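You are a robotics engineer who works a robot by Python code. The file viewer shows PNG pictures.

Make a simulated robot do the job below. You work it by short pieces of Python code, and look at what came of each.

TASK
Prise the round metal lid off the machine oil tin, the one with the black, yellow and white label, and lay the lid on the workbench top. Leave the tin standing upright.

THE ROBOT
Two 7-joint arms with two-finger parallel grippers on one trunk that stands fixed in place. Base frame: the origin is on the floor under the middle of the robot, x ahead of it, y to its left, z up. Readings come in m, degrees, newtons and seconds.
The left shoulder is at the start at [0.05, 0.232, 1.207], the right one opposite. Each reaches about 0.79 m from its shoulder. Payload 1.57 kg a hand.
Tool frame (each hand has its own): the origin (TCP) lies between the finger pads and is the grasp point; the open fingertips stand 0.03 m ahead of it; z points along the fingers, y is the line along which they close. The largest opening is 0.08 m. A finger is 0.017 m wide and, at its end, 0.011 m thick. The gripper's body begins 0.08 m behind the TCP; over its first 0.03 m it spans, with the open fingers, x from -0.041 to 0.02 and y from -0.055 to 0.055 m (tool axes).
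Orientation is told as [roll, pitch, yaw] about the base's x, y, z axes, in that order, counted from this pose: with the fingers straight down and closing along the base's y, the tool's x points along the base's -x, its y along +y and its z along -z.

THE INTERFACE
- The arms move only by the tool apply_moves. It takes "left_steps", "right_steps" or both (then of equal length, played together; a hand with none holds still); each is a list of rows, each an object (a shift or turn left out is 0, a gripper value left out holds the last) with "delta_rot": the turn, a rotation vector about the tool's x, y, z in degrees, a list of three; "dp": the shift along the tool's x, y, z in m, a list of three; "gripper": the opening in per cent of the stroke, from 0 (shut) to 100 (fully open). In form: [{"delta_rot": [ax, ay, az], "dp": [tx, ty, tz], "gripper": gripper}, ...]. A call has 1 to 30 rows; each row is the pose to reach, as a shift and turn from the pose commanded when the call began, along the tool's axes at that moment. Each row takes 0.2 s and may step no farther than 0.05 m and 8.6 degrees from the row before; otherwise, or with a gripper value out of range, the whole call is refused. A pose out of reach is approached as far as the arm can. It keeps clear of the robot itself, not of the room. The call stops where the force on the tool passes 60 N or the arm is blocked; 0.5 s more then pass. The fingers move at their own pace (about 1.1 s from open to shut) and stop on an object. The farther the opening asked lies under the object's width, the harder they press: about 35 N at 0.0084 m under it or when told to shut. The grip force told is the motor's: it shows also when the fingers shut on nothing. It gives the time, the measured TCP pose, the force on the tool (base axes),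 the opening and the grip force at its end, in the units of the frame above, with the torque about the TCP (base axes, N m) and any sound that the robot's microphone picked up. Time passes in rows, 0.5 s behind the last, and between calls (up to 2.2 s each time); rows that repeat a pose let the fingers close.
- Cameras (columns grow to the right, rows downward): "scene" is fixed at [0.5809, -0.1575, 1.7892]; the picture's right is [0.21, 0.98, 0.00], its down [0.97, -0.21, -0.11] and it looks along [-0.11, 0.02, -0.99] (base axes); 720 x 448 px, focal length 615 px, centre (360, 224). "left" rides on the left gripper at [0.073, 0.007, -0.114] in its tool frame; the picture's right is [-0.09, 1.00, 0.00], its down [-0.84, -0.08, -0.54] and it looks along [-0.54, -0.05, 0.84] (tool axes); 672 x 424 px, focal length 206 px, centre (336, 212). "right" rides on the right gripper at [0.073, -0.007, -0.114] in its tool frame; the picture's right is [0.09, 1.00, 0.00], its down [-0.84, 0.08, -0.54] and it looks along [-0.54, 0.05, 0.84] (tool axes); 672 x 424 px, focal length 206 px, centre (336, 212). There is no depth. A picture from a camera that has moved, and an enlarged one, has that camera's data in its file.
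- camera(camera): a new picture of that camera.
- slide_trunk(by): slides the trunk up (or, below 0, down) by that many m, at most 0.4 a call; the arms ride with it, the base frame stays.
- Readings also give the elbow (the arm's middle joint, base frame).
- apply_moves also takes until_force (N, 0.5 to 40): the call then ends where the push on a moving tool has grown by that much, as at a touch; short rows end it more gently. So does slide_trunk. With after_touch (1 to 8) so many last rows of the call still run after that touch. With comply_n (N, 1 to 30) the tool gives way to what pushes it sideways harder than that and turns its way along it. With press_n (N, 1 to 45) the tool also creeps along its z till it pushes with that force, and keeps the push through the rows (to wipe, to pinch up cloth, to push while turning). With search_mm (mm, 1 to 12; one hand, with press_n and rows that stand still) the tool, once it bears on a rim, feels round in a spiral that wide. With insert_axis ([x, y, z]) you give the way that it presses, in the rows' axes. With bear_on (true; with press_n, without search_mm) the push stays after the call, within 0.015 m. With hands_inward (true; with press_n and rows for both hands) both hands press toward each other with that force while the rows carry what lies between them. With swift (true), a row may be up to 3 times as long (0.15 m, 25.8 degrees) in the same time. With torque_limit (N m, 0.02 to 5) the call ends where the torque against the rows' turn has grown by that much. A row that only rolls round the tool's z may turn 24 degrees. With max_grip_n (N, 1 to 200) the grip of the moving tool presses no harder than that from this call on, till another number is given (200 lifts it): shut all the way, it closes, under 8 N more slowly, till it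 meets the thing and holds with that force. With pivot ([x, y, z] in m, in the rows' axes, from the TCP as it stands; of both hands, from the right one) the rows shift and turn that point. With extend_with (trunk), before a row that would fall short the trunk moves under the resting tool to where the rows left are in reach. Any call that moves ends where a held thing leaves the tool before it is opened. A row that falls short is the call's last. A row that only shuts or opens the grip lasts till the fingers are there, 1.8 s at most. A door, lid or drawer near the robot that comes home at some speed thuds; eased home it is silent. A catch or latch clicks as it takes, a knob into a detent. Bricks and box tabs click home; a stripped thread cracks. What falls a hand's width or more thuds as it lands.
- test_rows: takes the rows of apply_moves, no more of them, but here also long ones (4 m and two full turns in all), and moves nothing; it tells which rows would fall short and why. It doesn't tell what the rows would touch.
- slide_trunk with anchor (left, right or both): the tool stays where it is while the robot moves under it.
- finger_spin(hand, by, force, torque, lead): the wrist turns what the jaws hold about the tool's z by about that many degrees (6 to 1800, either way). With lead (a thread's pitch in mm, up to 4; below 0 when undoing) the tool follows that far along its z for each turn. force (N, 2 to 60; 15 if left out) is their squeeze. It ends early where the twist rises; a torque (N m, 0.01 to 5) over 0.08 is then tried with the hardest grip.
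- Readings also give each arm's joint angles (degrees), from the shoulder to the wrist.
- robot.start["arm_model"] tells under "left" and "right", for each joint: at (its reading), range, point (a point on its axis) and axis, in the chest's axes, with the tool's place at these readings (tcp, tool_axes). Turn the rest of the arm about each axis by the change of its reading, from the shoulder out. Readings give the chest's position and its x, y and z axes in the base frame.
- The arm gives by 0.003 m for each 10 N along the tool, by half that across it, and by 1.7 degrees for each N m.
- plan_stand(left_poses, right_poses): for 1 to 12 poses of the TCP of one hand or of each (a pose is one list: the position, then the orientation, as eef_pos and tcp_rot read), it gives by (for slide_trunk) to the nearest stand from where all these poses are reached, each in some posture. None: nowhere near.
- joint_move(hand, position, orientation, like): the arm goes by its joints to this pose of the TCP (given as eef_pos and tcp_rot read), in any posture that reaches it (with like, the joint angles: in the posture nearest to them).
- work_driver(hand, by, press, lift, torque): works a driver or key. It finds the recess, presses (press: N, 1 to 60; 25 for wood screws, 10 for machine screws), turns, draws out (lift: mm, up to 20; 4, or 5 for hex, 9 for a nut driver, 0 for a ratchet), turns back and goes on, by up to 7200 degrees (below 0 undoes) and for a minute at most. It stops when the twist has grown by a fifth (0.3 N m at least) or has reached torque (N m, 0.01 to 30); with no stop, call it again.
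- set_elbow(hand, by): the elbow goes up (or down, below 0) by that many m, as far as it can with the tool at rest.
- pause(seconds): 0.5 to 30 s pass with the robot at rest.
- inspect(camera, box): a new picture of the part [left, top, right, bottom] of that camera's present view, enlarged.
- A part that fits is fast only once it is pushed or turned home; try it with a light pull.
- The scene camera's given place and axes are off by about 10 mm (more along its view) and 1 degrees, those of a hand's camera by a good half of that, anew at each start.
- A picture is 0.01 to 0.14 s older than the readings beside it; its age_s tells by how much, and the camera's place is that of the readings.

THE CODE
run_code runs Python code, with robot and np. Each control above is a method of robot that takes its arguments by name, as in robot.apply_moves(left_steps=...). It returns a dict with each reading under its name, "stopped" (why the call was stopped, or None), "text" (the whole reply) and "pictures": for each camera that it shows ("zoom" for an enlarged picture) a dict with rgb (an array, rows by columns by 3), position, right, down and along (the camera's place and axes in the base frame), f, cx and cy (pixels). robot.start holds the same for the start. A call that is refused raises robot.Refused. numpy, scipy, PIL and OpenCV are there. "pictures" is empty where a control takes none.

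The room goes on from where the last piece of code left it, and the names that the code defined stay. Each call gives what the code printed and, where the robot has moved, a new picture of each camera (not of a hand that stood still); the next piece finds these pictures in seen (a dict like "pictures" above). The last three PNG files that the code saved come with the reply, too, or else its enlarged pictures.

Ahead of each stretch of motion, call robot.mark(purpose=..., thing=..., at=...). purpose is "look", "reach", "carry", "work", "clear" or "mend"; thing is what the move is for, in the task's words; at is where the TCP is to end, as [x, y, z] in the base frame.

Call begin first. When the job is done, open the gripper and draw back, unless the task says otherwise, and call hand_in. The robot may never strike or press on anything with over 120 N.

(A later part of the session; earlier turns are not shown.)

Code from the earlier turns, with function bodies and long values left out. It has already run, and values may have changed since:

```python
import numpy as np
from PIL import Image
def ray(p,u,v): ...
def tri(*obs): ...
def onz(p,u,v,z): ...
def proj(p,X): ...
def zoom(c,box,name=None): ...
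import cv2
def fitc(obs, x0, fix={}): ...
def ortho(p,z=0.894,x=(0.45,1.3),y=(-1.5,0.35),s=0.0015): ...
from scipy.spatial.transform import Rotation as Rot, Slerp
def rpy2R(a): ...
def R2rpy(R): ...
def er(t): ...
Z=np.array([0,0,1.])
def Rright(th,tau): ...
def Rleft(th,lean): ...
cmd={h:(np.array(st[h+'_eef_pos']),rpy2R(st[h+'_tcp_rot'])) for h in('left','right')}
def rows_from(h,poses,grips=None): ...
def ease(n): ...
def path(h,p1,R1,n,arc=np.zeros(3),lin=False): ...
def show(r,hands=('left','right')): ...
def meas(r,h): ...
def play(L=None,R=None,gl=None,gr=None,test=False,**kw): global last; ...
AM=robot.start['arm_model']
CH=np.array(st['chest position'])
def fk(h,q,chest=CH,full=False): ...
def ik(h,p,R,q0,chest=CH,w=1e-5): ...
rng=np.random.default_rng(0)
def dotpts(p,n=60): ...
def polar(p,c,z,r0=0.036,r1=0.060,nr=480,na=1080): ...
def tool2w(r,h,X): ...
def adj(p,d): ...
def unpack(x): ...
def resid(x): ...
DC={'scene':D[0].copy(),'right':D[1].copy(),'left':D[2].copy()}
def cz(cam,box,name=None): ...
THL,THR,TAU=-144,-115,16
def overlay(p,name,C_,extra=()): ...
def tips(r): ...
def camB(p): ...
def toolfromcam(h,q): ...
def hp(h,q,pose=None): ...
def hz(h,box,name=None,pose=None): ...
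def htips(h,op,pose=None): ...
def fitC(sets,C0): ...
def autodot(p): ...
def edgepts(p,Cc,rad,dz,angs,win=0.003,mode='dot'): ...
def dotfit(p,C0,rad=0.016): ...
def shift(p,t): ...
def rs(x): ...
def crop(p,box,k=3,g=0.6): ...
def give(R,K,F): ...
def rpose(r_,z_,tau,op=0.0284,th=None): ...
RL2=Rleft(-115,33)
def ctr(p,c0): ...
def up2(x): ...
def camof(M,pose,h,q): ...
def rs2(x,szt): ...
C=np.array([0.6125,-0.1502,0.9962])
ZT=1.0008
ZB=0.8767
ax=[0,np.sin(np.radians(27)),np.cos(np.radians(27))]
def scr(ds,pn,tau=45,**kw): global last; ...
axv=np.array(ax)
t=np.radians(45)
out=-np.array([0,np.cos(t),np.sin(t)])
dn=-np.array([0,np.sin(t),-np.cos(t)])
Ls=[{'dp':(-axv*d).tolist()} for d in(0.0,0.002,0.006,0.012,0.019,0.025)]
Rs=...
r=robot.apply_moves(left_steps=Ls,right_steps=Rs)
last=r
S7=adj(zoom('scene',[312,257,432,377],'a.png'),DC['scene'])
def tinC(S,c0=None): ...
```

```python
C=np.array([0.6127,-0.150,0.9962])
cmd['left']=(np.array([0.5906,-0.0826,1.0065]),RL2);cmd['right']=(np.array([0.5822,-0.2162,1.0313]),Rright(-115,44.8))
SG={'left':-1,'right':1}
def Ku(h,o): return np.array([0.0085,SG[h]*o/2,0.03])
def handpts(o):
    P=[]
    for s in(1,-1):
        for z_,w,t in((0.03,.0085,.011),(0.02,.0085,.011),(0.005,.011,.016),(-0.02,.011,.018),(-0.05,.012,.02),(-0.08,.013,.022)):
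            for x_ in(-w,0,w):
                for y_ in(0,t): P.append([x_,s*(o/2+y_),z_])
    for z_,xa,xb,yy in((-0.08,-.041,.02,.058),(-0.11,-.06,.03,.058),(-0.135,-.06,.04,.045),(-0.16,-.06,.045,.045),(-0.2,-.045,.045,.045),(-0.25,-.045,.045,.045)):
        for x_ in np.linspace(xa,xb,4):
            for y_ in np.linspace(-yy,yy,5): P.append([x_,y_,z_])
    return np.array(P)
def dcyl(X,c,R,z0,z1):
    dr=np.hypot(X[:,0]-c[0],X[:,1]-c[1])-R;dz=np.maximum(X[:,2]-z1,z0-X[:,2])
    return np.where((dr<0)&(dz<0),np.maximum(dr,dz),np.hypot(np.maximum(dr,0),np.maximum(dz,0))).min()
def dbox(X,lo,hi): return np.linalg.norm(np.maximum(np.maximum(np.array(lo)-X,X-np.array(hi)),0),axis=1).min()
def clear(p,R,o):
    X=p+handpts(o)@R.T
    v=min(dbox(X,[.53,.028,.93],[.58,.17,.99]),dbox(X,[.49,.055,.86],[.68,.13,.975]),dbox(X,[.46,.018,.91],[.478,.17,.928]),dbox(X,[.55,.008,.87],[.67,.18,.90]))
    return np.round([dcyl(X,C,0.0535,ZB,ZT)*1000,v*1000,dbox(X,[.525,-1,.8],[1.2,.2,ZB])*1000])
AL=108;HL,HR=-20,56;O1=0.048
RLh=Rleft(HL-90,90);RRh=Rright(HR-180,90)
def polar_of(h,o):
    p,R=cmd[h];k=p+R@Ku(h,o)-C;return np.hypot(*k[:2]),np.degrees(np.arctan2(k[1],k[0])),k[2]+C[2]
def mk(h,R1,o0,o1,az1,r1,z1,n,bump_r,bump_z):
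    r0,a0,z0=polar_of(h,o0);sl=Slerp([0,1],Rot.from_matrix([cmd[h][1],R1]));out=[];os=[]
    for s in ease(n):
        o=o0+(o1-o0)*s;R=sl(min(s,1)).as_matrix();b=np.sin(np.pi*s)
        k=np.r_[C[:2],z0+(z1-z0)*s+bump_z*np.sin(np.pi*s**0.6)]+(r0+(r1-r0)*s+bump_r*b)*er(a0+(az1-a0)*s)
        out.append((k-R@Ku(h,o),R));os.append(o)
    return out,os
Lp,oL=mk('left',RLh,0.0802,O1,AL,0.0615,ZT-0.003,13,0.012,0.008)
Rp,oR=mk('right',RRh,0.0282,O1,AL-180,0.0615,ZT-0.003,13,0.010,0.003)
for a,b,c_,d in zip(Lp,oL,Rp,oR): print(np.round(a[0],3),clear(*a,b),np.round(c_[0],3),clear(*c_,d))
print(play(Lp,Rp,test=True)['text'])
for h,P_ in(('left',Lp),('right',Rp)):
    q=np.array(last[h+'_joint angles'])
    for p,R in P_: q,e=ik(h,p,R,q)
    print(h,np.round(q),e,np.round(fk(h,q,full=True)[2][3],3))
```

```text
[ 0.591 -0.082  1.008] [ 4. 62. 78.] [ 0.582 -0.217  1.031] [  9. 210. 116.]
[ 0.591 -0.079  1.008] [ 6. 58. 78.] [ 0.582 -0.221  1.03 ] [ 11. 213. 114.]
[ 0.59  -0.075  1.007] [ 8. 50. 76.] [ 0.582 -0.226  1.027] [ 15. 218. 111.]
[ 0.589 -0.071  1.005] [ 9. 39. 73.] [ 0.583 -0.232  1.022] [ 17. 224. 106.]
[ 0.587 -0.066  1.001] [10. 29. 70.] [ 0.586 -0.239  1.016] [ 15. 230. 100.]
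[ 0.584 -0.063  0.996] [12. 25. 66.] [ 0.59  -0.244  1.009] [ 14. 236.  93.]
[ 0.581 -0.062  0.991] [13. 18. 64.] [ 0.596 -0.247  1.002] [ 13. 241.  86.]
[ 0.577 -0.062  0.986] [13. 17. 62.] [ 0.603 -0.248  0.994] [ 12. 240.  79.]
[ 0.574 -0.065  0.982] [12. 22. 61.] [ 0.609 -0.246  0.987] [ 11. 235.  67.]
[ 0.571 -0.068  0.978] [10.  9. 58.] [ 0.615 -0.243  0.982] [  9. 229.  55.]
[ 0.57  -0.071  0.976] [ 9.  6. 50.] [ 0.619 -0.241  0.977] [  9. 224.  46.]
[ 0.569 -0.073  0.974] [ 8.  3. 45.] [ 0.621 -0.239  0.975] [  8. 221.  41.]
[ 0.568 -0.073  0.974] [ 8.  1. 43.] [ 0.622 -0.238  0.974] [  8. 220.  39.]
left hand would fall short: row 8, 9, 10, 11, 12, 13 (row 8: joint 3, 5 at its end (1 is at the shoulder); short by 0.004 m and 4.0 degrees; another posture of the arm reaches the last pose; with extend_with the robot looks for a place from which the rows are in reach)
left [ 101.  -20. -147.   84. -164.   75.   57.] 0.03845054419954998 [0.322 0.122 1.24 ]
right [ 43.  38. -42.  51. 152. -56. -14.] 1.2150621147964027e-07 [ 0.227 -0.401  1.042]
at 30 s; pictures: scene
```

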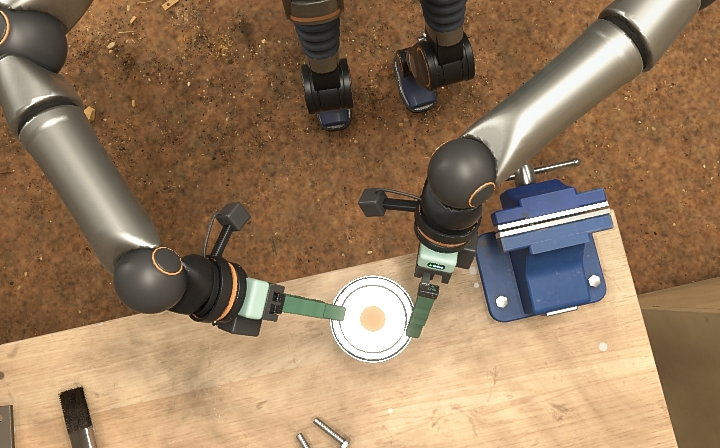

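```python
def allik(h,p,R,chest=CH,n=40):
    lo,hi=np.array(AM[h]['range']).T;S=[]
    for k in range(n):
        q,e=ik(h,p,R,rng.uniform(lo,hi),chest)
        if e<1e-3: S.append((q,fk(h,q,chest,full=True)[2][3],np.min(np.minimum(q-lo,hi-q))))
    S.sort(key=lambda s:(s[0][5]>0,s[1][2]));return S
for HL_ in(-20,-8):
    R=Rleft(HL_-90,90);p=np.r_[C[:2],ZT-0.003]+0.0525*er(114)-R@Ku('left',O1)
    print(HL_,clear(p,R,O1))
    for q,el,m in allik('left',p,R): print(np.round(q),np.round(el,3),round(m))
a=zoom('scene',[400,110,620,330],'a.png');b=zoom('right',[370,0,672,190],'b.png');c_=zoom('left',[370,220,672,424],'c.png')
```

```text
-20 [-1.  1. 44.]
[ 19.  -9. -41.  82. -58. -25. 152.] [0.157 0.177 0.937] 14
[ 21.  -6. -45.  82. -58. -28. 156.] [0.169 0.19  0.939] 16
[ 10. -22. -24.  82. -46. -12. 120.] [0.116 0.117 0.943] 1
[  9. -23. -23.  82. -42. -11. 115.] [0.113 0.111 0.945] 0
[  9. -23. -23.  82. -42. -11. 115.] [0.113 0.111 0.945] 0
[  9. -23. -23.  82. -42. -11. 115.] [0.113 0.111 0.945] 0
[  9. -23. -23.  82. -42. -11. 115.] [0.113 0.111 0.945] 0
[  9. -23. -23.  82. -42. -11. 115.] [0.113 0.111 0.945] 0
[ 33.   3. -63.  82. -53. -41. 172.] [0.221 0.232 0.965] 0
[ 33.   3. -63.  82. -53. -41. 172.] [0.221 0.233 0.965] 0
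[ 33.   3. -63.  82. -53. -41. 172.] [0.221 0.233 0.965] 0
[  50.    8.  -85.   82.  -44.  -55. -172.] [0.278 0.255 1.019] 0
[  75.    3. -118.   82.  -25.  -69. -148.] [0.333 0.232 1.119] 24
[  76.    2. -120.   82.  -24.  -70. -146.] [0.335 0.227 1.127] 25
[  90.   -9. -140.   82.   -9.  -75. -128.] [0.339 0.173 1.189] 7
[ 15. -13. -35.  82. 123.  20. -36.] [0.142 0.158 0.936] 10
[ 17. -10. -38.  82. 122.  23. -31.] [0.151 0.17  0.936] 13
[ 19.  -8. -41.  82. 122.  25. -28.] [0.158 0.178 0.937] 15
[ 19.  -8. -42.  82. 122.  26. -27.] [0.162 0.181 0.937] 15
[  9. -23. -23.  82. 138.  11. -65.] [0.113 0.111 0.945] 0
[  9. -23. -23.  82. 138.  11. -65.] [0.113 0.111 0.945] 0
[ 29.   1. -56.  82. 125.  37. -13.] [0.203 0.22  0.954] 24
[ 34.   3. -63.  82. 127.  41.  -8.] [0.221 0.233 0.965] 26
-8 [-1. 33. 53.]
[ 30.  -7. -60.  76. -62. -52. 172.] [0.205 0.183 0.96 ] 0
[ 31.  -6. -60.  76. -62. -53. 172.] [0.207 0.184 0.961] 0
[ 31.  -6. -60.  76. -62. -53. 172.] [0.207 0.184 0.961] 0
[ 31.  -6. -60.  76. -62. -53. 172.] [0.207 0.184 0.961] 0
[ 31.  -6. -60.  76. -62. -53. 172.] [0.207 0.184 0.961] 0
[ 31.  -6. -60.  76. -62. -53. 172.] [0.207 0.184 0.961] 0
[  52.   -0.  -89.   76.  -41.  -70. -172.] [0.282 0.212 1.023] 0
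[  52.   -0.  -89.   76.  -41.  -70. -172.] [0.282 0.212 1.023] 0
[  57.   -1.  -96.   76.  -35.  -74. -167.] [0.297 0.21  1.045] 5
[  82.  -11. -129.   76.   -5.  -83. -141.] [0.332 0.162 1.151] 12
[ 19. -15. -44.  76. 105.  39. -15.] [0.158 0.145 0.946] 8
[ 13. -23. -32.  76.  95.  29. -19.] [0.126 0.109 0.949] 0
[ 13. -23. -32.  76.  94.  29. -19.] [0.126 0.109 0.949] 0
[ 45.  -1. -80.  76. 133.  65.   3.] [0.261 0.208 1.   ] 22
[ 58.  -1. -98.  76. 147.  75.  14.] [0.3  0.21 1.05] 17
[  61.   -1. -101.   76.  150.   76.   16.] [0.307 0.208 1.061] 14
at 30 s; pictures: a.png, b.png, c.png
```

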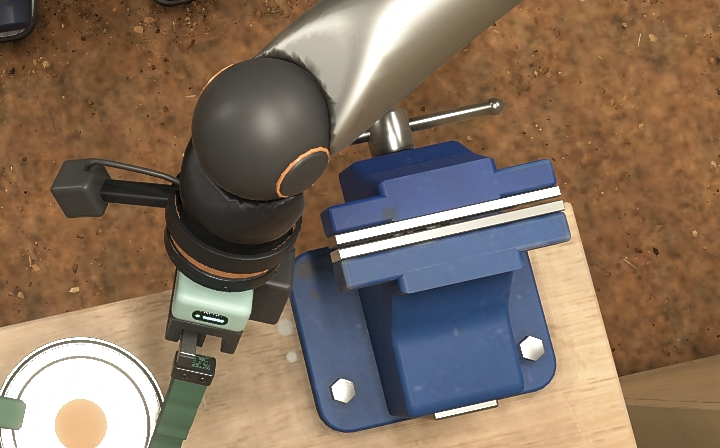

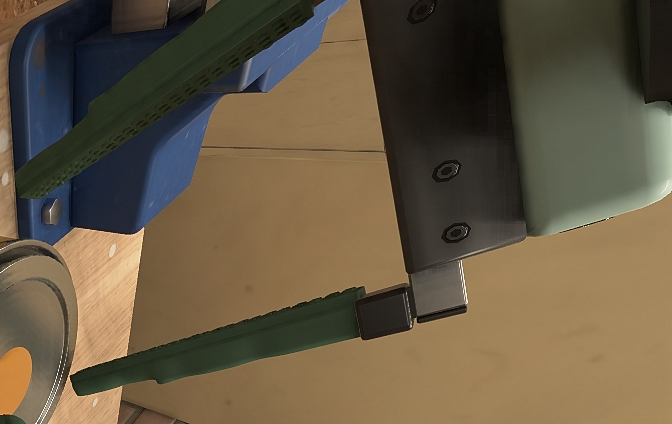

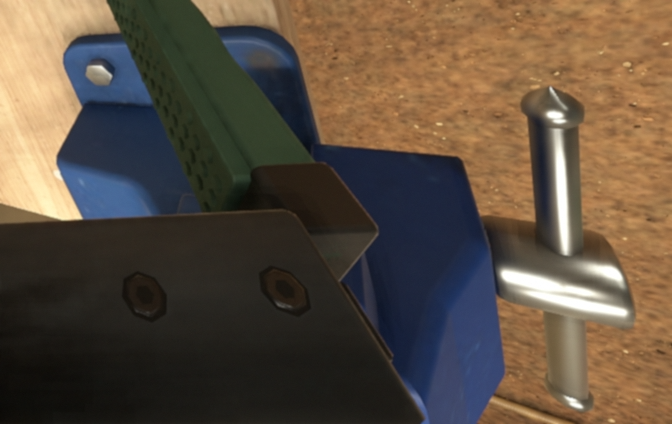

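```python
def handpts(o):
    P=[]
    for s in(1,-1):
        for z_,w,t in((0.03,.0085,.011),(0.02,.0085,.011),(0.005,.011,.016),(-0.02,.011,.018),(-0.05,.012,.02),(-0.08,.013,.022)):
            for x_ in(-w,0,w):
                for y_ in(0,t): P.append([x_,s*(o/2+y_),z_])
    for z_,xa,xb,yy in((-0.08,-.041,.02,.056),(-0.11,-.041,.02,.056),(-0.11,-.06,.0,.032),(-0.135,-.06,.03,.035),(-0.16,-.06,.045,.035),(-0.2,-.04,.04,.04),(-0.25,-.04,.04,.04)):
        for x_ in np.linspace(xa,xb,4):
            for y_ in np.linspace(-yy,yy,5): P.append([x_,y_,z_])
    return np.array(P)
AL=112;HL,HR=-13,57
RLh=Rleft(HL-90,90);RRh=Rright(HR-180,90)
pLh=np.r_[C[:2],ZT-0.003]+0.0625*er(AL)-RLh@Ku('left',O1)
qa=np.array(last['left_joint angles']);qa,e=ik('left',*cmd['left'],qa)
N=16
Rp,oR=mk('right',RRh,0.0282,O1,AL-180,0.0625,ZT-0.003,N,0.010,0.003)
def viajoints(qb,bump):
    out=[];os=[]
    for s in ease(N):
        p,R=fk('left',qa+(qb-qa)*s);out.append((p+np.array(bump)*np.sin(np.pi*s**0.75),R));os.append(0.0802+(O1-0.0802)*s)
    return out,os
for seed in([75,3,-118,82,-25,-69,-148],[62,3,-100,80,-33,-68,-160],[85,-8,-132,80,-10,-78,-135]):
    qb,e=ik('left',pLh,RLh,np.array(seed,float));print(np.round(qb),e)
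    Lp,oL=viajoints(qb,[0,0,0.0])
    for a,b in zip(Lp,oL): print(np.round(a[0],3),np.round(R2rpy(a[1])),clear(*a,b))
    print(play(Lp,Rp,test=True)['text'])
```

```text
[  73.    1. -116.   81.  -22.  -77. -151.] 4.211151381156584e-07
[ 0.588 -0.088  1.004] [-33.   1.  64.] [ 0. 63. 75.]
[ 0.58  -0.103  0.999] [-34.   3.  59.] [-5. 64. 69.]
[ 0.566 -0.126  0.994] [-36.   7.  53.] [-10.  71.  63.]
[ 0.549 -0.154  0.99 ] [-40.  11.  45.] [-11.  82.  59.]
[ 0.53  -0.183  0.993] [-47.  16.  37.] [20. 86. 61.]
[ 0.514 -0.209  1.002] [-57.  19.  30.] [47. 87. 73.]
[ 0.505 -0.226  1.016] [-68.  19.  25.] [51. 92. 90.]
[ 0.507 -0.232  1.03 ] [-79.  19.  24.] [ 54.  81. 106.]
[ 0.518 -0.224  1.038] [-87.  17.  28.] [ 52.  81. 103.]
[ 0.533 -0.205  1.038] [-92.  15.  36.] [41. 73. 95.]
[ 0.548 -0.178  1.029] [-94.  13.  46.] [10. 66. 84.]
[ 0.558 -0.148  1.014] [-94.  10.  56.] [-23.  47.  71.]
[ 0.563 -0.12   0.998] [-93.   7.  65.] [-27.  35.  60.]
[ 0.563 -0.097  0.985] [-91.   3.  72.] [-13.  24.  54.]
[ 0.563 -0.082  0.977] [-90.   1.  76.] [ 3. 20. 52.]
[ 0.562 -0.077  0.974] [-90.   0.  77.] [ 9. 18. 52.]
every row is in reach
[  62.    5. -101.   81.  -33.  -71. -163.] 1.96806079365861e-07
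[ 0.588 -0.088  1.004] [-33.   1.  64.] [ 0. 63. 75.]
[ 0.58  -0.102  0.999] [-34.   3.  59.] [-5. 63. 69.]
[ 0.567 -0.125  0.993] [-36.   7.  53.] [-11.  69.  62.]
[ 0.549 -0.153  0.989] [-40.  11.  45.] [-12.  80.  58.]
[ 0.531 -0.182  0.992] [-48.  15.  36.] [19. 83. 60.]
[ 0.515 -0.208  1.003] [-59.  17.  28.] [45. 83. 73.]
[ 0.507 -0.224  1.019] [-70.  17.  23.] [50. 88. 92.]
[ 0.509 -0.229  1.035] [-81.  16.  23.] [ 51.  73. 108.]
[ 0.52  -0.22   1.046] [-90.  14.  27.] [ 48.  73. 106.]
[ 0.535 -0.2    1.046] [-96.  12.  36.] [ 38.  67. 100.]
[ 0.549 -0.173  1.037] [-97.  11.  46.] [ 6. 61. 89.]
[ 0.559 -0.144  1.021] [-97.   9.  56.] [-15.  46.  75.]
[ 0.563 -0.117  1.003] [-95.   6.  65.] [-27.  33.  63.]
[ 0.564 -0.095  0.988] [-92.   3.  72.] [-12.  24.  55.]
[ 0.563 -0.082  0.977] [-91.   1.  76.] [ 3. 20. 52.]
[ 0.562 -0.077  0.974] [-90.   0.  77.] [ 9. 18. 52.]
every row is in reach
[  85.   -7. -133.   81.   -8.  -81. -137.] 1.6459649521951094e-07
[ 0.588 -0.088  1.005] [-33.   1.  64.] [ 0. 64. 75.]
[ 0.579 -0.104  0.999] [-34.   3.  60.] [-5. 66. 69.]
[ 0.563 -0.128  0.994] [-35.   7.  54.] [-10.  74.  63.]
[ 0.544 -0.158  0.99 ] [-39.  12.  46.] [-8. 86. 58.]
[ 0.522 -0.189  0.991] [-45.  17.  39.] [26. 93. 61.]
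[ 0.504 -0.216  0.997] [-54.  21.  32.] [51. 96. 74.]
[ 0.494 -0.234  1.008] [-64.  23.  27.] [ 57. 104.  88.]
[ 0.496 -0.242  1.018] [-74.  23.  26.] [59. 96. 98.]
[ 0.507 -0.235  1.023] [-82.  22.  30.] [57. 91. 99.]
[ 0.524 -0.217  1.02 ] [-87.  20.  37.] [54. 84. 88.]
[ 0.541 -0.189  1.012] [-89.  17.  46.] [24. 71. 76.]
[ 0.553 -0.156  1.   ] [-90.  12.  56.] [-14.  51.  64.]
[ 0.56  -0.125  0.989] [-90.   8.  65.] [-25.  38.  56.]
[ 0.562 -0.099  0.981] [-90.   4.  71.] [-13.  25.  53.]
[ 0.562 -0.083  0.975] [-90.   1.  76.] [ 3. 20. 52.]
[ 0.562 -0.077  0.974] [-90.   0.  77.] [ 9. 18. 52.]
every row is in reach
at 30 s; pictures: scene
```

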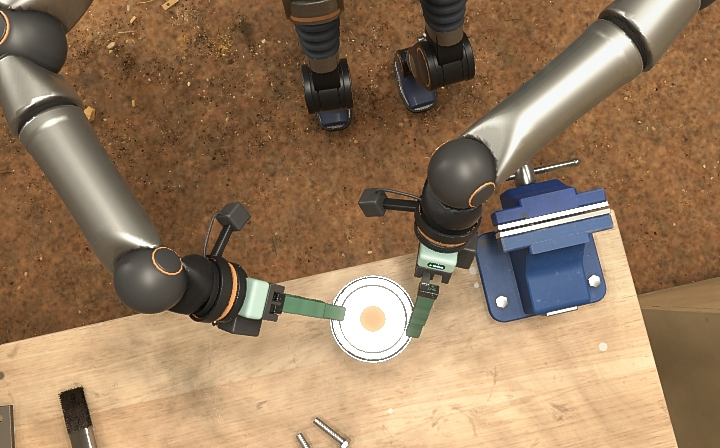

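```python
from scipy.interpolate import PchipInterpolator as PC
N=18
Rp,oR=mk('right',RRh,0.0282,O1,AL-180,0.0625,ZT-0.003,N,0.010,0.003)
def leftpath(hm,lm,zup):
    s=ease(N);kn=[0,0.42,0.62,1]
    hd=PC(kn,[-25,hm,hm+4,HL])(s);ln=PC(kn,[33,lm-8,lm+8,90])(s)
    k0=cmd['left'][0]+cmd['left'][1]@Ku('left',0.0802);r0,a0,z0=polar_of('left',0.0802)
    rr=PC([0,.2,.5,.85,1],[r0,0.058,0.070,0.068,0.0625])(s);az=PC([0,.5,1],[a0,100,AL])(s);zz=PC([0,.2,.5,.8,1],[z0,z0+zup*.6,z0+zup,z0+zup*.45,ZT-0.003])(s)
    os=0.0802+(O1-0.0802)*np.clip(s*2,0,1);out=[]
    for i in range(N):
        R=Rleft(hd[i]-90,ln[i]);out.append((np.r_[C[:2],zz[i]]+rr[i]*er(az[i])-R@Ku('left',os[i]),R))
    return out,os
for hm,lm in((-45,68),(-52,68),(-60,68),(-52,76),(-45,76)):
    Lp,oL=leftpath(hm,lm,0.035)
    cl=np.array([clear(*a,b) for a,b in zip(Lp,oL)])
    st_=max(np.degrees(Rot.from_matrix(a[1].T@b[1]).magnitude()) for a,b in zip(Lp[:-1],Lp[1:]))
    print(hm,lm,cl.min(0),cl[:,1],round(st_,1),play(Lp,Rp,test=True)['text'])
```

```text
-45 68 [ 3.  0. 52.] [63. 60. 56. 51. 44. 38. 34. 31. 18.  0.  1.  8. 10.  9. 12. 19. 18. 18.] 7.6 left hand would fall short: row 12, 13, 14, 15, 16, 17, 18 (row 12: the arm would meet the robot's body; short by 0.006 m and 3.0 degrees; another posture of the arm reaches the last pose; with extend_with the robot looks for a place from which the rows are in reach)
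-52 68 [ 3.  0. 52.] [62. 59. 55. 47. 39. 34. 30. 27. 18.  0.  0.  0.  1. 11.  8. 18. 18. 18.] 7.6 left hand would fall short: row 13, 14, 15, 16, 17, 18 (row 13: the arm would meet the robot's body; short by 0.004 m and 3.0 degrees; another posture of the arm reaches the last pose; with extend_with the robot looks for a place from which the rows are in reach)
-60 68 [ 3.  0. 52.] [62. 58. 53. 43. 36. 31. 28. 25. 18.  0.  0.  0.  0.  7.  4. 17. 17. 18.] 8.5 every row is in reach
-52 76 [ 3.  0. 52.] [62. 57. 51. 43. 33. 26. 21. 12.  0.  0.  0.  0.  0. 10.  9. 17. 17. 18.] 8.0 left hand would fall short: row 13, 14, 15, 16, 17, 18 (row 13: the arm would meet the robot's body; short by 0.003 m and 2.0 degrees; another posture of the arm reaches the last pose; with extend_with the robot looks for a place from which the rows are in reach)
-45 76 [ 3.  0. 52.] [62. 58. 51. 45. 38. 31. 22. 12.  0.  0.  0.  0. 11.  6. 13. 18. 18. 18.] 8.0 left hand would fall short: row 12, 13, 14, 15, 16, 17, 18 (row 12: the arm would meet the robot's body; short by 0.004 m and 2.0 degrees; another posture of the arm reaches the last pose; with extend_with the robot looks for a place from which the rows are in reach)
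at 30 s; pictures: scene
```

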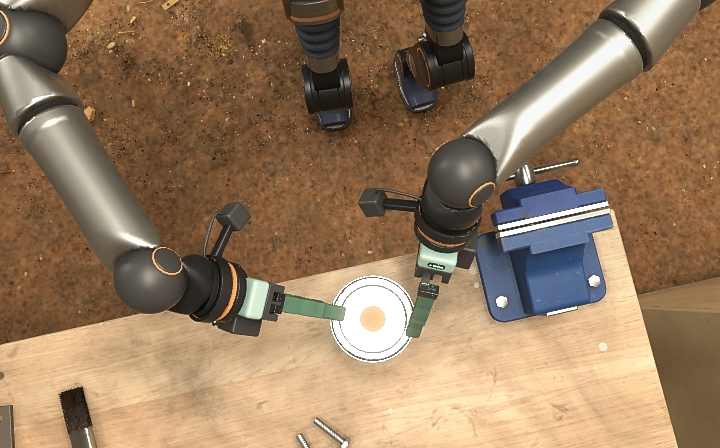

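```python
N=22
Rp,oR=mk('right',RRh,0.0282,O1,AL-180,0.0625,ZT-0.003,N,0.010,0.003)
def leftpath(hm,lm,zup,azm=125):
    u=np.arange(1,N+1)/N;s=u-0.45*np.sin(2*np.pi*u)/(2*np.pi)
    hd=PC([0,0.36,0.52,0.86,1],[-25,hm,hm+4,HL-2,HL])(s);ln=PC([0,0.36,0.52,0.86,1],[33,lm-8,lm+8,87,90])(s)
    r0,a0,z0=polar_of('left',0.0802)
    rr=PC([0,.2,.5,.85,1],[r0,0.058,0.070,0.070,0.0625])(s);az=PC([0,.5,.75,1],[a0,azm,azm-3,AL])(s);zz=PC([0,.15,.45,.7,1],[z0,z0+zup*.45,z0+zup,z0+zup*.65,ZT-0.003])(s)
    os=0.0802+(O1-0.0802)*np.clip(s*2.5,0,1);out=[]
    for i in range(N):
        R=Rleft(hd[i]-90,ln[i]);out.append((np.r_[C[:2],zz[i]]+rr[i]*er(az[i])-R@Ku('left',os[i]),R))
    return out,os
for hm,lm,zu in((-60,68,0.06),(-64,70,0.06),(-56,70,0.06),(-68,66,0.06),(-62,74,0.07)):
    Lp,oL=leftpath(hm,lm,zu)
    cl=np.array([clear(*a,b) for a,b in zip(Lp,oL)])
    st_=max(np.degrees(Rot.from_matrix(a[1].T@b[1]).magnitude()) for a,b in zip(Lp[:-1],Lp[1:]))
    print(hm,lm,cl[:,0],cl[:,1],round(st_,1),play(Lp,Rp,test=True)['text'])
```

```text
-60 68 [ 7. 13. 18. 24. 30. 37. 44. 42. 41. 38. 32. 28. 24. 22. 21. 19. 19. 17.
 15. 13. 11.  9.] [60. 55. 50. 45. 42. 42. 45. 49. 51. 40. 24. 11.  8. 24. 33. 36. 33. 28.
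 27. 27. 22. 18.] 10.0 every row is in reach
-64 70 [ 7. 13. 18. 24. 30. 37. 43. 41. 39. 36. 30. 26. 23. 22. 20. 19. 19. 17.
 15. 13. 11.  9.] [59. 54. 47. 43. 40. 39. 42. 45. 47. 35. 19.  8.  1. 19. 30. 36. 33. 28.
 27. 27. 22. 18.] 10.9 every row is in reach
-56 70 [ 7. 13. 18. 24. 30. 37. 43. 40. 39. 36. 30. 26. 23. 22. 20. 19. 19. 17.
 15. 13. 11.  9.] [60. 56. 50. 46. 44. 43. 45. 47. 47. 35. 19.  8. 14. 28. 34. 36. 33. 28.
 27. 27. 22. 18.] 8.9 left hand would fall short: row 14, 15, 16, 17, 18, 19, 20, 21, 22 (row 14: the arm would meet the robot's body; short by 0.006 m and 6.0 degrees; another posture of the arm reaches the last pose; with extend_with the robot looks for a place from which the rows are in reach)
-68 66 [ 7. 13. 18. 24. 30. 37. 45. 44. 42. 39. 34. 29. 25. 23. 21. 20. 19. 17.
 15. 13. 11.  9.] [60. 54. 48. 42. 39. 40. 43. 49. 53. 45. 28. 15.  1. 17. 30. 36. 33. 28.
 27. 27. 22. 18.] 12.1 every row is in reach
-62 74 [ 8. 14. 21. 28. 35. 43. 40. 39. 39. 35. 28. 24. 22. 21. 20. 19. 18. 17.
 15. 13. 11.  9.] [59. 54. 48. 44. 41. 42. 44. 47. 47. 35. 20. 10.  3. 23. 33. 39. 35. 30.
 28. 27. 23. 18.] 10.4 every row is in reach
at 30 s; pictures: scene
```

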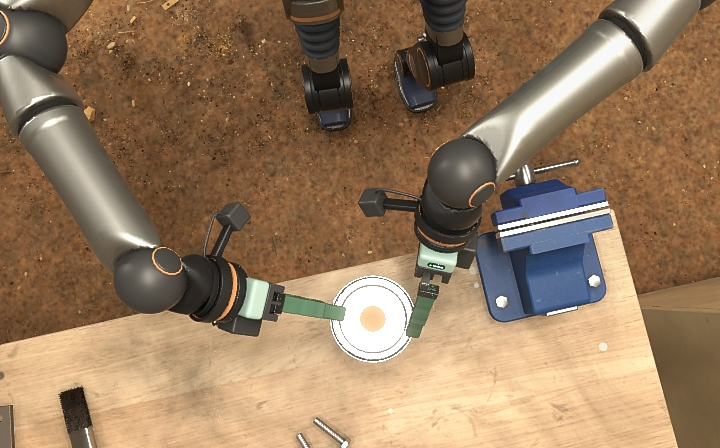

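```python
def leftpath(hm,lm,zup,azm=135,N=22):
    s=np.linspace(0,1,400)
    hd=PC([0,0.36,0.5,0.84,1],[-25,hm,hm+3,HL-3,HL])(s);ln=PC([0,0.36,0.5,0.84,1],[33,lm-8,lm+8,87,90])(s)
    r0,a0,z0=polar_of('left',0.0802)
    rr=PC([0,.2,.5,.85,1],[r0,0.058,0.066,0.070,0.0625])(s);az=PC([0,.5,.75,1],[a0,azm,azm-8,AL])(s);zz=PC([0,.15,.47,.68,1],[z0,z0+zup*.4,z0+zup,z0+zup*.75,ZT-0.003])(s)
    os=0.0802+(O1-0.0802)*np.clip(s*2.5,0,1);D_=[]
    for i in range(len(s)):
        R=Rleft(hd[i]-90,ln[i]);D_.append((np.r_[C[:2],zz[i]]+rr[i]*er(az[i])-R@Ku('left',os[i]),R))
    d=np.r_[0,np.cumsum([np.hypot(np.degrees(Rot.from_matrix(a[1].T@b[1]).magnitude()),np.linalg.norm(a[0]-b[0])*300) for a,b in zip(D_[:-1],D_[1:])])]
    w=np.minimum(1,np.minimum(np.arange(1,N+1)/2.5,np.arange(N,0,-1)/3.5));idx=np.minimum(np.searchsorted(d,np.cumsum(w)/w.sum()*d[-1]),len(s)-1)
    return [D_[i] for i in idx],os[idx]
N=23
Rp,oR=mk('right',RRh,0.0282,O1,AL-180,0.0625,ZT-0.003,N,0.010,0.003)
for hm,lm,zu in((-60,68,0.085),(-64,70,0.09),(-68,70,0.09)):
    Lp,oL=leftpath(hm,lm,zu,N=N)
    cl=np.array([clear(*a,b) for a,b in zip(Lp,oL)])
    st_=max(np.degrees(Rot.from_matrix(a[1].T@b[1]).magnitude()) for a,b in zip(Lp[:-1],Lp[1:]))
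    exL=[(Lp[-1][0]-0.03*er(AL),RLh),(Lp[-1][0]-0.03*er(AL)+0.03*Z,RLh)];exR=[(Rp[-1][0]+0.03*er(AL),RRh),(Rp[-1][0]+0.03*er(AL)+0.03*Z,RRh)]
    print(hm,lm,cl[:,0],cl[:,1],round(st_,1),play(Lp+exL,Rp+exR,test=True)['text'])
print(np.array([clear(*a,b) for a,b in zip(Rp,oR)]).T)
```

```text
-60 68 [ 5. 12. 19. 27. 35. 44. 46. 46. 47. 46. 43. 39. 34. 30. 26. 23. 21. 20.
 19. 17. 13. 10.  9.] [62. 60. 53. 48. 46. 48. 54. 62. 71. 70. 60. 46. 35. 29. 30. 37. 47. 53.
 51. 36. 28. 22. 18.] 6.3 left hand would fall short: row 16, 17, 18, 19, 20, 21, 22, 23, 24, 25 (row 16: the arm would meet the robot's body; short by 0.005 m and 5.0 degrees; another posture of the arm reaches the last pose; with extend_with the robot looks for a place from which the rows are in reach)
-64 70 [ 6. 12. 20. 28. 36. 45. 46. 46. 47. 46. 44. 40. 35. 31. 27. 24. 22. 20.
 19. 17. 13. 10.  9.] [62. 59. 52. 47. 45. 47. 52. 61. 70. 70. 60. 47. 35. 28. 27. 34. 44. 53.
 53. 38. 29. 23. 18.] 6.6 every row is in reach
-68 70 [ 6. 12. 19. 27. 35. 44. 46. 46. 46. 46. 44. 39. 35. 31. 27. 24. 22. 20.
 19. 18. 14. 11.  9.] [62. 58. 52. 46. 43. 45. 51. 59. 69. 70. 60. 45. 35. 27. 24. 30. 40. 52.
 55. 39. 29. 23. 18.] 7.0 every row is in reach
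[[  9.   9.  11.  12.  14.  16.  17.  16.  15.  15.  14.  14.  13.  13.
   12.  11.  11.  10.  10.   9.   9.   9.   9.]
 [209. 210. 212. 214. 217. 221. 224. 228. 232. 235. 239. 241. 243. 241.
  238. 235. 231. 228. 225. 223. 221. 220. 219.]
 [116. 115. 115. 113. 111. 109. 106. 103.  99.  95.  91.  87.  84.  80.
   76.  68.  61.  55.  50.  46.  43.  42.  41.]]
at 30 s; pictures: scene
```

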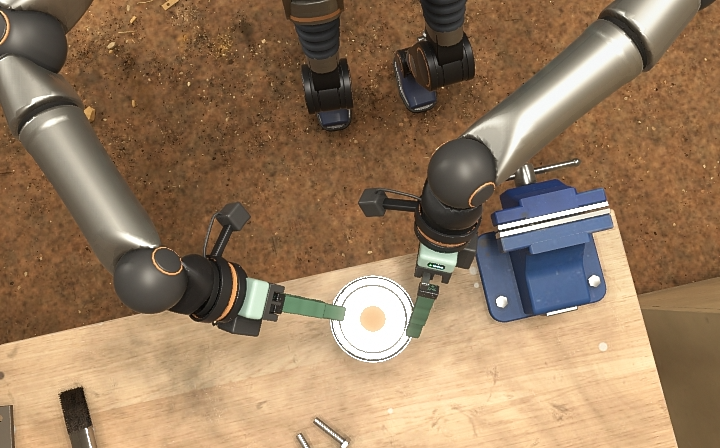

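```python
gl=[100]*3+[60]*(N-3);gr=[35]*6+[60]*(N-6)
robot.mark(purpose='reach',thing='lid of the machine oil tin',at=Rp[-1][0].tolist())
r=play(Lp,Rp,gl,gr);print(r['text']);print(cmd['left'][0],R2rpy(RLh),cmd['right'][0],R2rpy(RRh))
```

```text
t: 35.6
left_eef_pos: [0.5643, -0.0762, 0.9731]
left_tcp_rot: [-89.9, -0.1, 77.0]
left_wrist_force: [0.0, 0.2, 0.2]
left_wrist_torque: [-0.01, -0.04, 0.02]
left_opening: 0.0478
left_grip_force: 0.0
left_joint angles: [78.7, -2.4, -124.3, 80.9, -15.5, -78.6, -144.5]
left_elbow: [0.3325, 0.2023, 1.1379]
right_eef_pos: [0.6284, -0.2362, 0.9738]
right_tcp_rot: [89.7, 0.3, -32.9]
right_wrist_force: [0.1, -0.6, 0.8]
right_wrist_torque: [0.03, -0.03, -0.01]
right_opening: 0.0481
right_grip_force: 0.0
right_joint angles: [44.1, 33.8, -35.4, 46.0, 143.2, -59.8, -11.1]
right_elbow: [0.2339, -0.3858, 1.038]
left joints allow a turn about the tool's z of: [40.0, -260.0]
right joints allow a turn about the tool's z of: [190.0, -170.0]
trunk travel left (down, up): [-0.376, 0.067]
chest position: [0.0002, 0.0004, 1.2066]
chest axes: [[1.0, 0.0, -0.0001], [0.0, 1.0, 0.0001], [0.0001, -0.0001, 1.0]]
[ 0.56196807 -0.07702033  0.9738    ] [-90.   0.  77.] [ 0.62690244 -0.23773854  0.9738    ] [ 90.   0. -33.]
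at 36 s; pictures: scene, right, left
```

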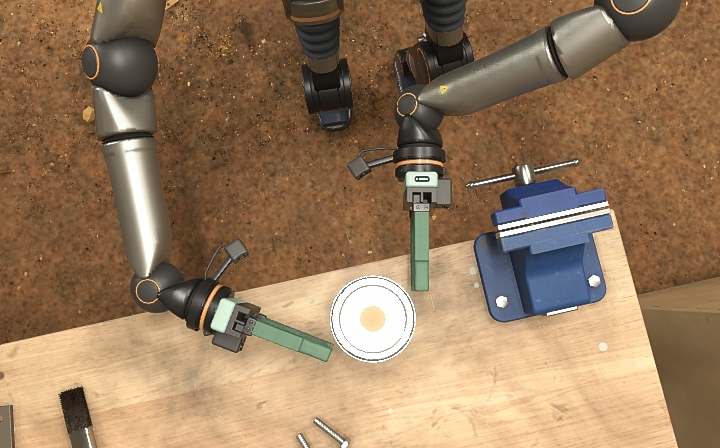

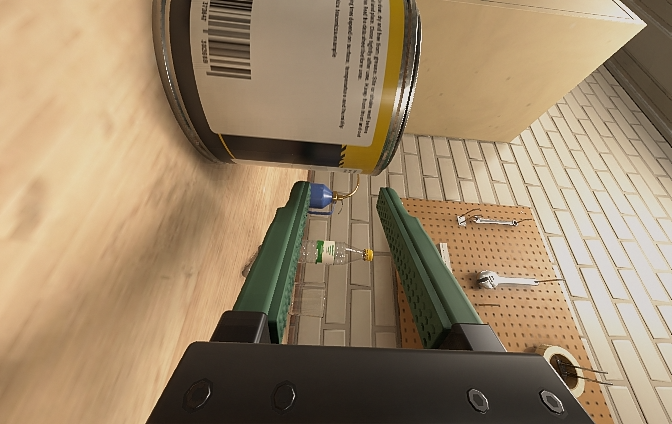

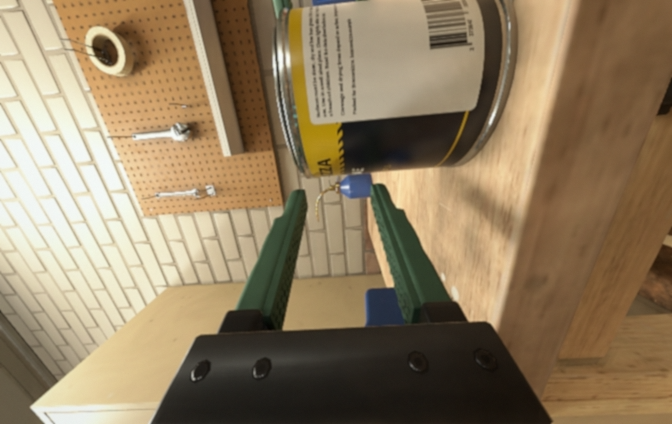

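```python
st11=last
Ra11=zoom('right',[350,120,430,205]);La11=zoom('left',[260,120,340,205])
def ov2(h,q,name,pose):
    p=hp(h,q,pose);im=q['rgb'].copy();a=np.radians(np.arange(0,360,2))
    for rad,z_,col in((0.0493,ZT,(0,0,255)),(0.053,ZT-0.0043,(255,0,0))):
        X=np.stack([C[0]+rad*np.cos(a),C[1]+rad*np.sin(a),z_+0*a],1)
        for u,v in proj(p,X):
            if 0<=u<im.shape[1] and 0<=v<im.shape[0]: cv2.circle(im,(int(u),int(v)),1,col,-1)
    for X in htips(h,O1,pose):
        u,v=proj(p,X);cv2.circle(im,(int(u),int(v)),2,(255,0,255),-1)
    Image.fromarray(np.vstack([q['rgb'],im])).save(name)
ov2('right',Ra11,'a.png',meas(last,'right'));ov2('left',La11,'b.png',meas(last,'left'))
S8=adj(zoom('scene',[300,255,450,380],'c.png'),DC['scene']);print(tinC(S8))
```

```text
(array([ 0.61283362, -0.1496913 ,  0.9962    ]), 23, np.float64(0.0916043521205845))
at 36 s; pictures: a.png, b.png, c.png
```

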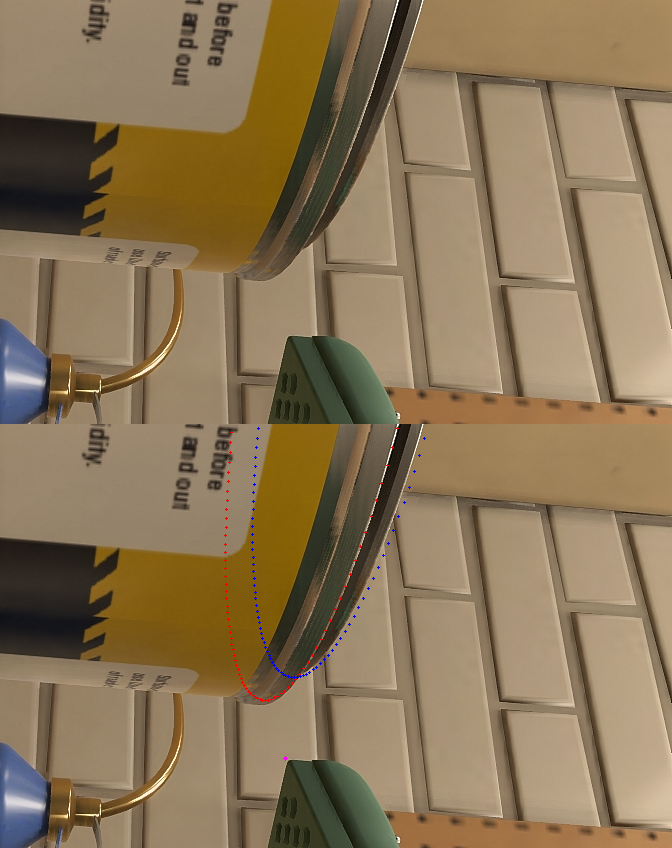

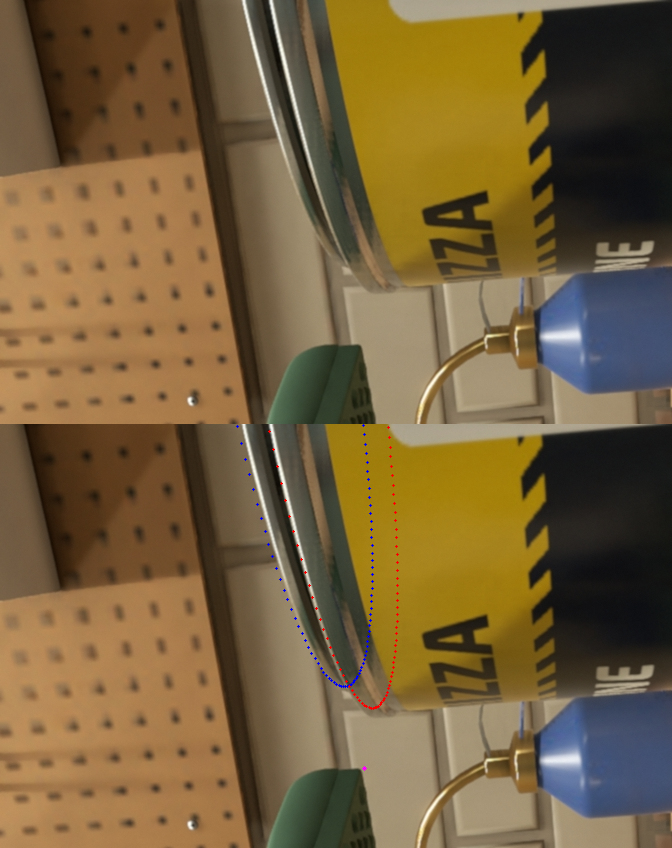

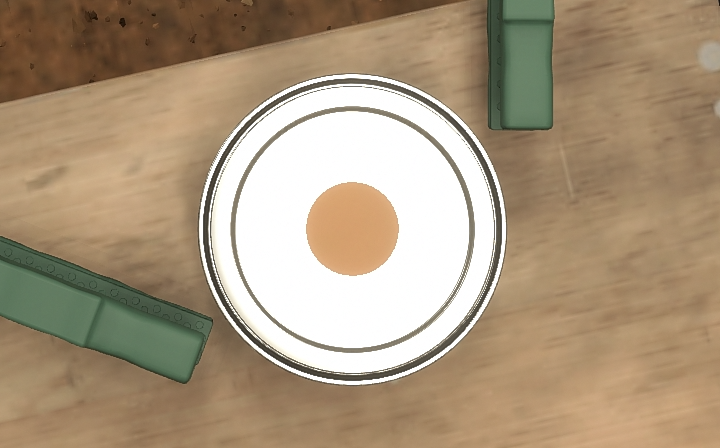

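```python
def rep(r):
    print('stopped',r['stopped'],'t',r['t'])
    for h in('left','right'):
        p,R=meas(r,h);o=r[h+'_opening'];F=np.array(r[h+'_wrist_force']);T=np.array(r[h+'_wrist_torque'])
        e=er(AL if h=='left' else AL-180);tg=np.cross(Z,e)
        ku=p+R@Ku(h,o);kl=p+R@(Ku(h,o)*[1,-1,1]);mid=(ku+kl)/2
        Tm=T-np.cross(mid-p,F);H=F@e
        print(h,np.round(p,4),r[h+'_tcp_rot'],'o',o,'g',r[h+'_grip_force'],'| H %.1f side %.1f Fz %.1f'%(H,F@tg,F[2]),'| cop above mid %.1f mm, Troll %.2f'%((Tm@tg)/max(H,1)*1000,Tm@e),
              '| up r,z',np.round([(ku-C)@e*1000,(ku-C)@tg*1000,(ku[2]-ZT)*1000],1),'low',np.round([(kl-C)@e*1000,(kl-C)@tg*1000,(kl[2]-ZT)*1000],1))
    print([l for l in r['text'].split('\n') if 'sound' in l or 'heard' in l or 'press' in l or 'chest pos' in l])
def pics():
    a=zoom('right',[340,130,420,215]);b=zoom('left',[265,130,345,215]);c=zoom('scene',[290,245,460,390],'b.png')
    Image.fromarray(np.vstack([a['rgb'],b['rgb']])).save('a.png');return a,b,c
still=lambda n,g=None:[dict({'dp':[0,0,0]},**({} if g is None else {'gripper':g}))]*n
robot.mark(purpose='work',thing='lid of the machine oil tin',at=(cmd['right'][0]+0.01*er(AL)).tolist())
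r=robot.apply_moves(left_steps=still(8),right_steps=still(8),press_n=25,hands_inward=True);last=r;rep(r);print(r['text'][-600:])
P12=pics()
```

```text
stopped None t 37.4
left [ 0.5752 -0.0874  0.9733] [-90.0, -0.7, 79.3] o 0.0484 g 1.8 | H 25.5 side -2.1 Fz 3.0 | cop above mid -10.8 mm, Troll -0.06 | up r,z [48.5 -9.2 -3.4] low [ 49.   -9.5 -51.8]
right [ 0.622  -0.2296  0.9735] [89.2, -0.4, -35.6] o 0.0481 g 0.5 | H 23.9 side -2.1 Fz -0.3 | cop above mid -11.7 mm, Troll -0.08 | up r,z [53.7 -0.2 -3.7] low [ 54.4  -0.6 -51.8]
['chest position: [-0.0002, 0.0006, 1.2066]']
735]
right_tcp_rot: [89.2, -0.4, -35.6]
right_wrist_force: [7.0, -23.0, -0.3]
right_mean force: [4.7, -13.33, 0.39]
right_wrist_torque: [-0.31, -0.03, -0.48]
right_opening: 0.0481
right_grip_force: 0.5
right_joint angles: [39.7, 35.8, -34.2, 54.9, 142.5, -52.6, -9.4]
right_elbow: [0.2162, -0.3924, 1.0301]
left joints allow a turn about the tool's z of: [40.0, -210.0]
right joints allow a turn about the tool's z of: [190.0, -170.0]
trunk travel left (down, up): [-0.376, 0.067]
chest position: [-0.0002, 0.0006, 1.2066]
chest axes: [[1.0, 0.0, 0.0003], [0.0, 1.0, -0.0001], [-0.0003, 0.0001, 1.0]]
at 37 s; pictures: scene, right, left, b.png, a.png
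```

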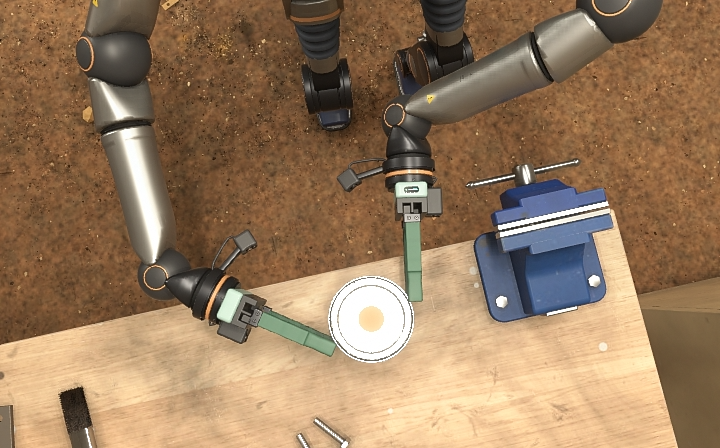

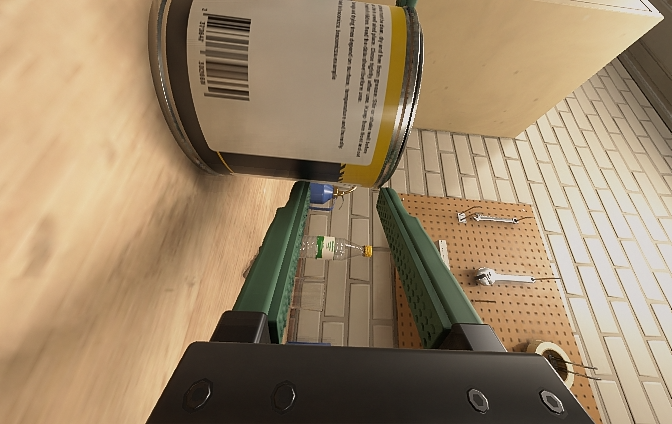

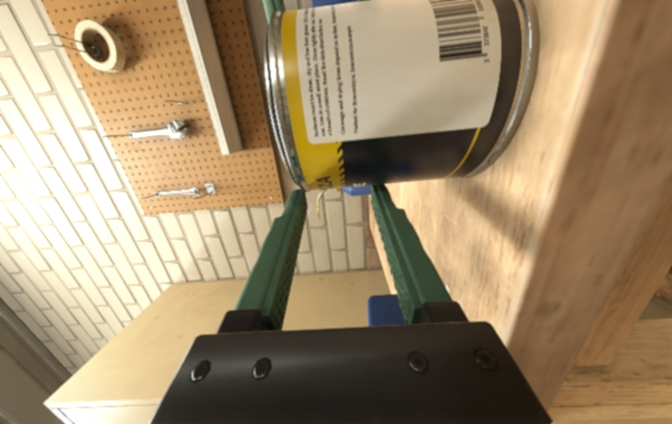

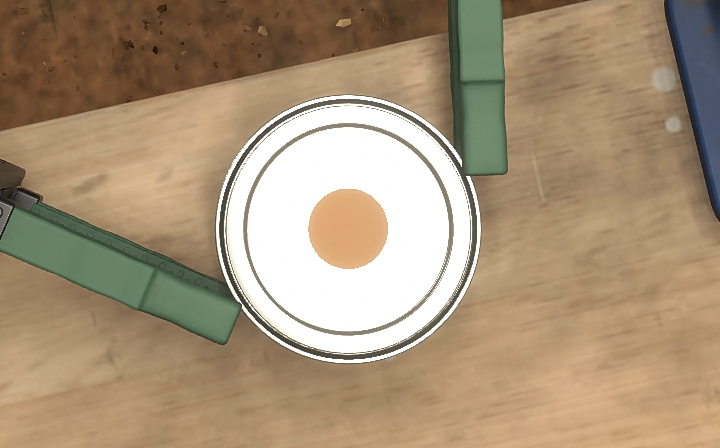

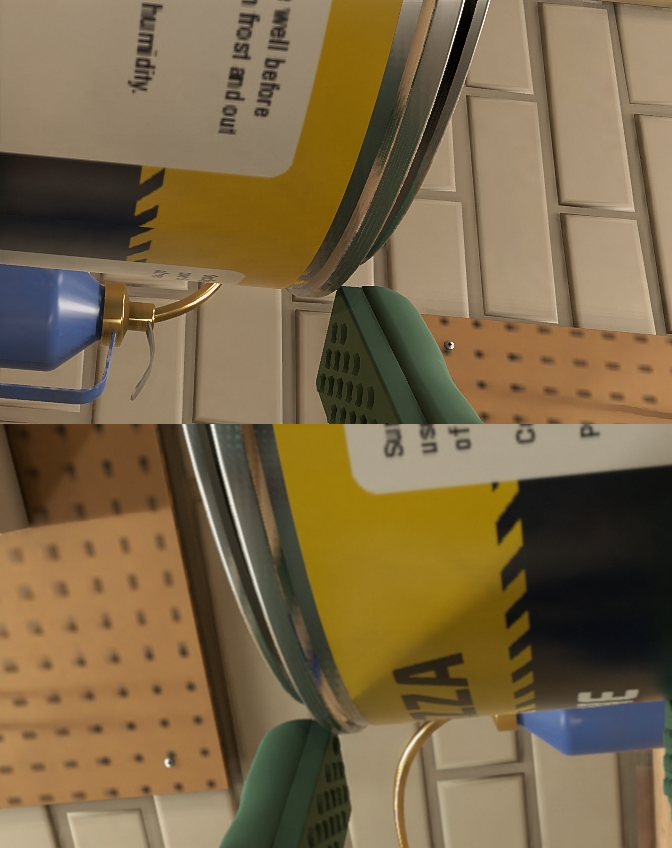

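```python
st12=last
S9=adj(P12[2],DC['scene']);C9,_,_=tinC(S9);print(C9)
ims=[]
for h,box in(('right',[362,165,402,205]),('left',[285,168,325,208])):
    q=zoom(h,box);pose=meas(last,h);p=hp(h,q,pose);im=q['rgb'].copy();a=np.radians(np.arange(0,360,1.5))
    for rad,z_,col in((0.0493,ZT,(0,0,255)),(0.053,ZT-0.0043,(255,0,0))):
        X=np.stack([C9[0]+rad*np.cos(a),C9[1]+rad*np.sin(a),z_+0*a],1)
        for u,v in proj(p,X):
            if 0<=u<im.shape[1] and 0<=v<im.shape[0]: cv2.circle(im,(int(u),int(v)),1,col,-1)
    k=pose[0]+pose[1]@Ku(h,last[h+'_opening'])
    for dz in(-0.002,-0.001,0,0.001,0.002):
        u,v=proj(p,k+dz*Z);cv2.circle(im,(int(u),int(v)),2,(255,0,255) if dz==0 else (0,255,255),-1)
    ims.append(np.hstack([q['rgb'],im]))
Image.fromarray(np.vstack(ims)).save('a.png')
```

```text
[ 0.61259119 -0.15180946  0.9962    ]
at 37 s; pictures: a.png
```

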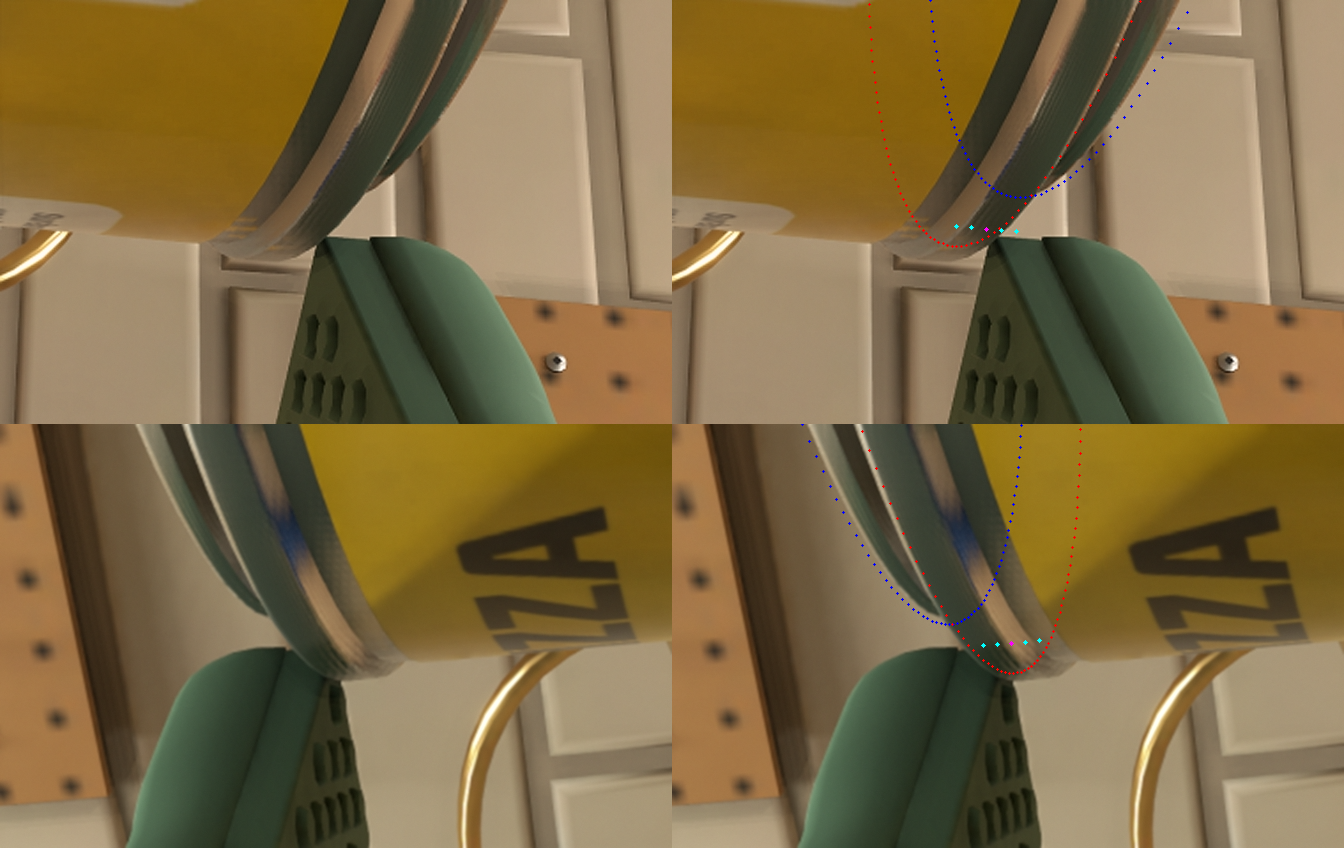

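```python
RH={'left':RLh,'right':RRh}
def eo(h): return er(AL if h=='left' else AL-180)
def wrow(h,dp=np.zeros(3),w=np.zeros(3),g=None,about=None):
    R=RH[h];dp=np.array(dp,float);w=np.array(w,float)
    if about is not None:
        k=R@about;dp=dp+k-Rot.from_rotvec(w,degrees=True).apply(k)
    d={'dp':(R.T@dp).tolist(),'delta_rot':(R.T@w).tolist()}
    if g is not None: d['gripper']=g
    return d
def pitchrows(h,deg,fr): return [wrow(h,w=-deg*a*np.cross(Z,eo(h)),about=np.array([0.0085,0,0.03])) for a in fr]
fr=[.4,.8,1,1,1,1]
r=robot.apply_moves(left_steps=pitchrows('left',1.4,fr),right_steps=pitchrows('right',1.4,fr),press_n=43,hands_inward=True);last=r;rep(r)
for h in RH: RH[h]=Rot.from_rotvec(-1.4*np.cross(Z,eo(h)),degrees=True).as_matrix()@RH[h]
P13=pics()
```

```text
stopped None t 39.0
left [ 0.5816 -0.0894  0.9733] [-89.1, -3.3, 81.6] o 0.0491 g 3.7 | H 42.8 side -6.6 Fz 4.8 | cop above mid -21.7 mm, Troll -0.15 | up r,z [ 43.9 -15.1  -4. ] low [ 46.8 -15.8 -53. ]
right [ 0.62   -0.2284  0.9749] [87.2, -2.7, -36.9] o 0.0485 g 0.7 | H 40.0 side -6.5 Fz 0.6 | cop above mid -26.2 mm, Troll -0.15 | up r,z [51.1 -0.9 -3.6] low [ 54.3  -1.7 -52. ]
['chest position: [-0.0005, 0.0008, 1.2066]', 'heard: pop']
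at 39 s; pictures: scene, left, b.png, a.png
```

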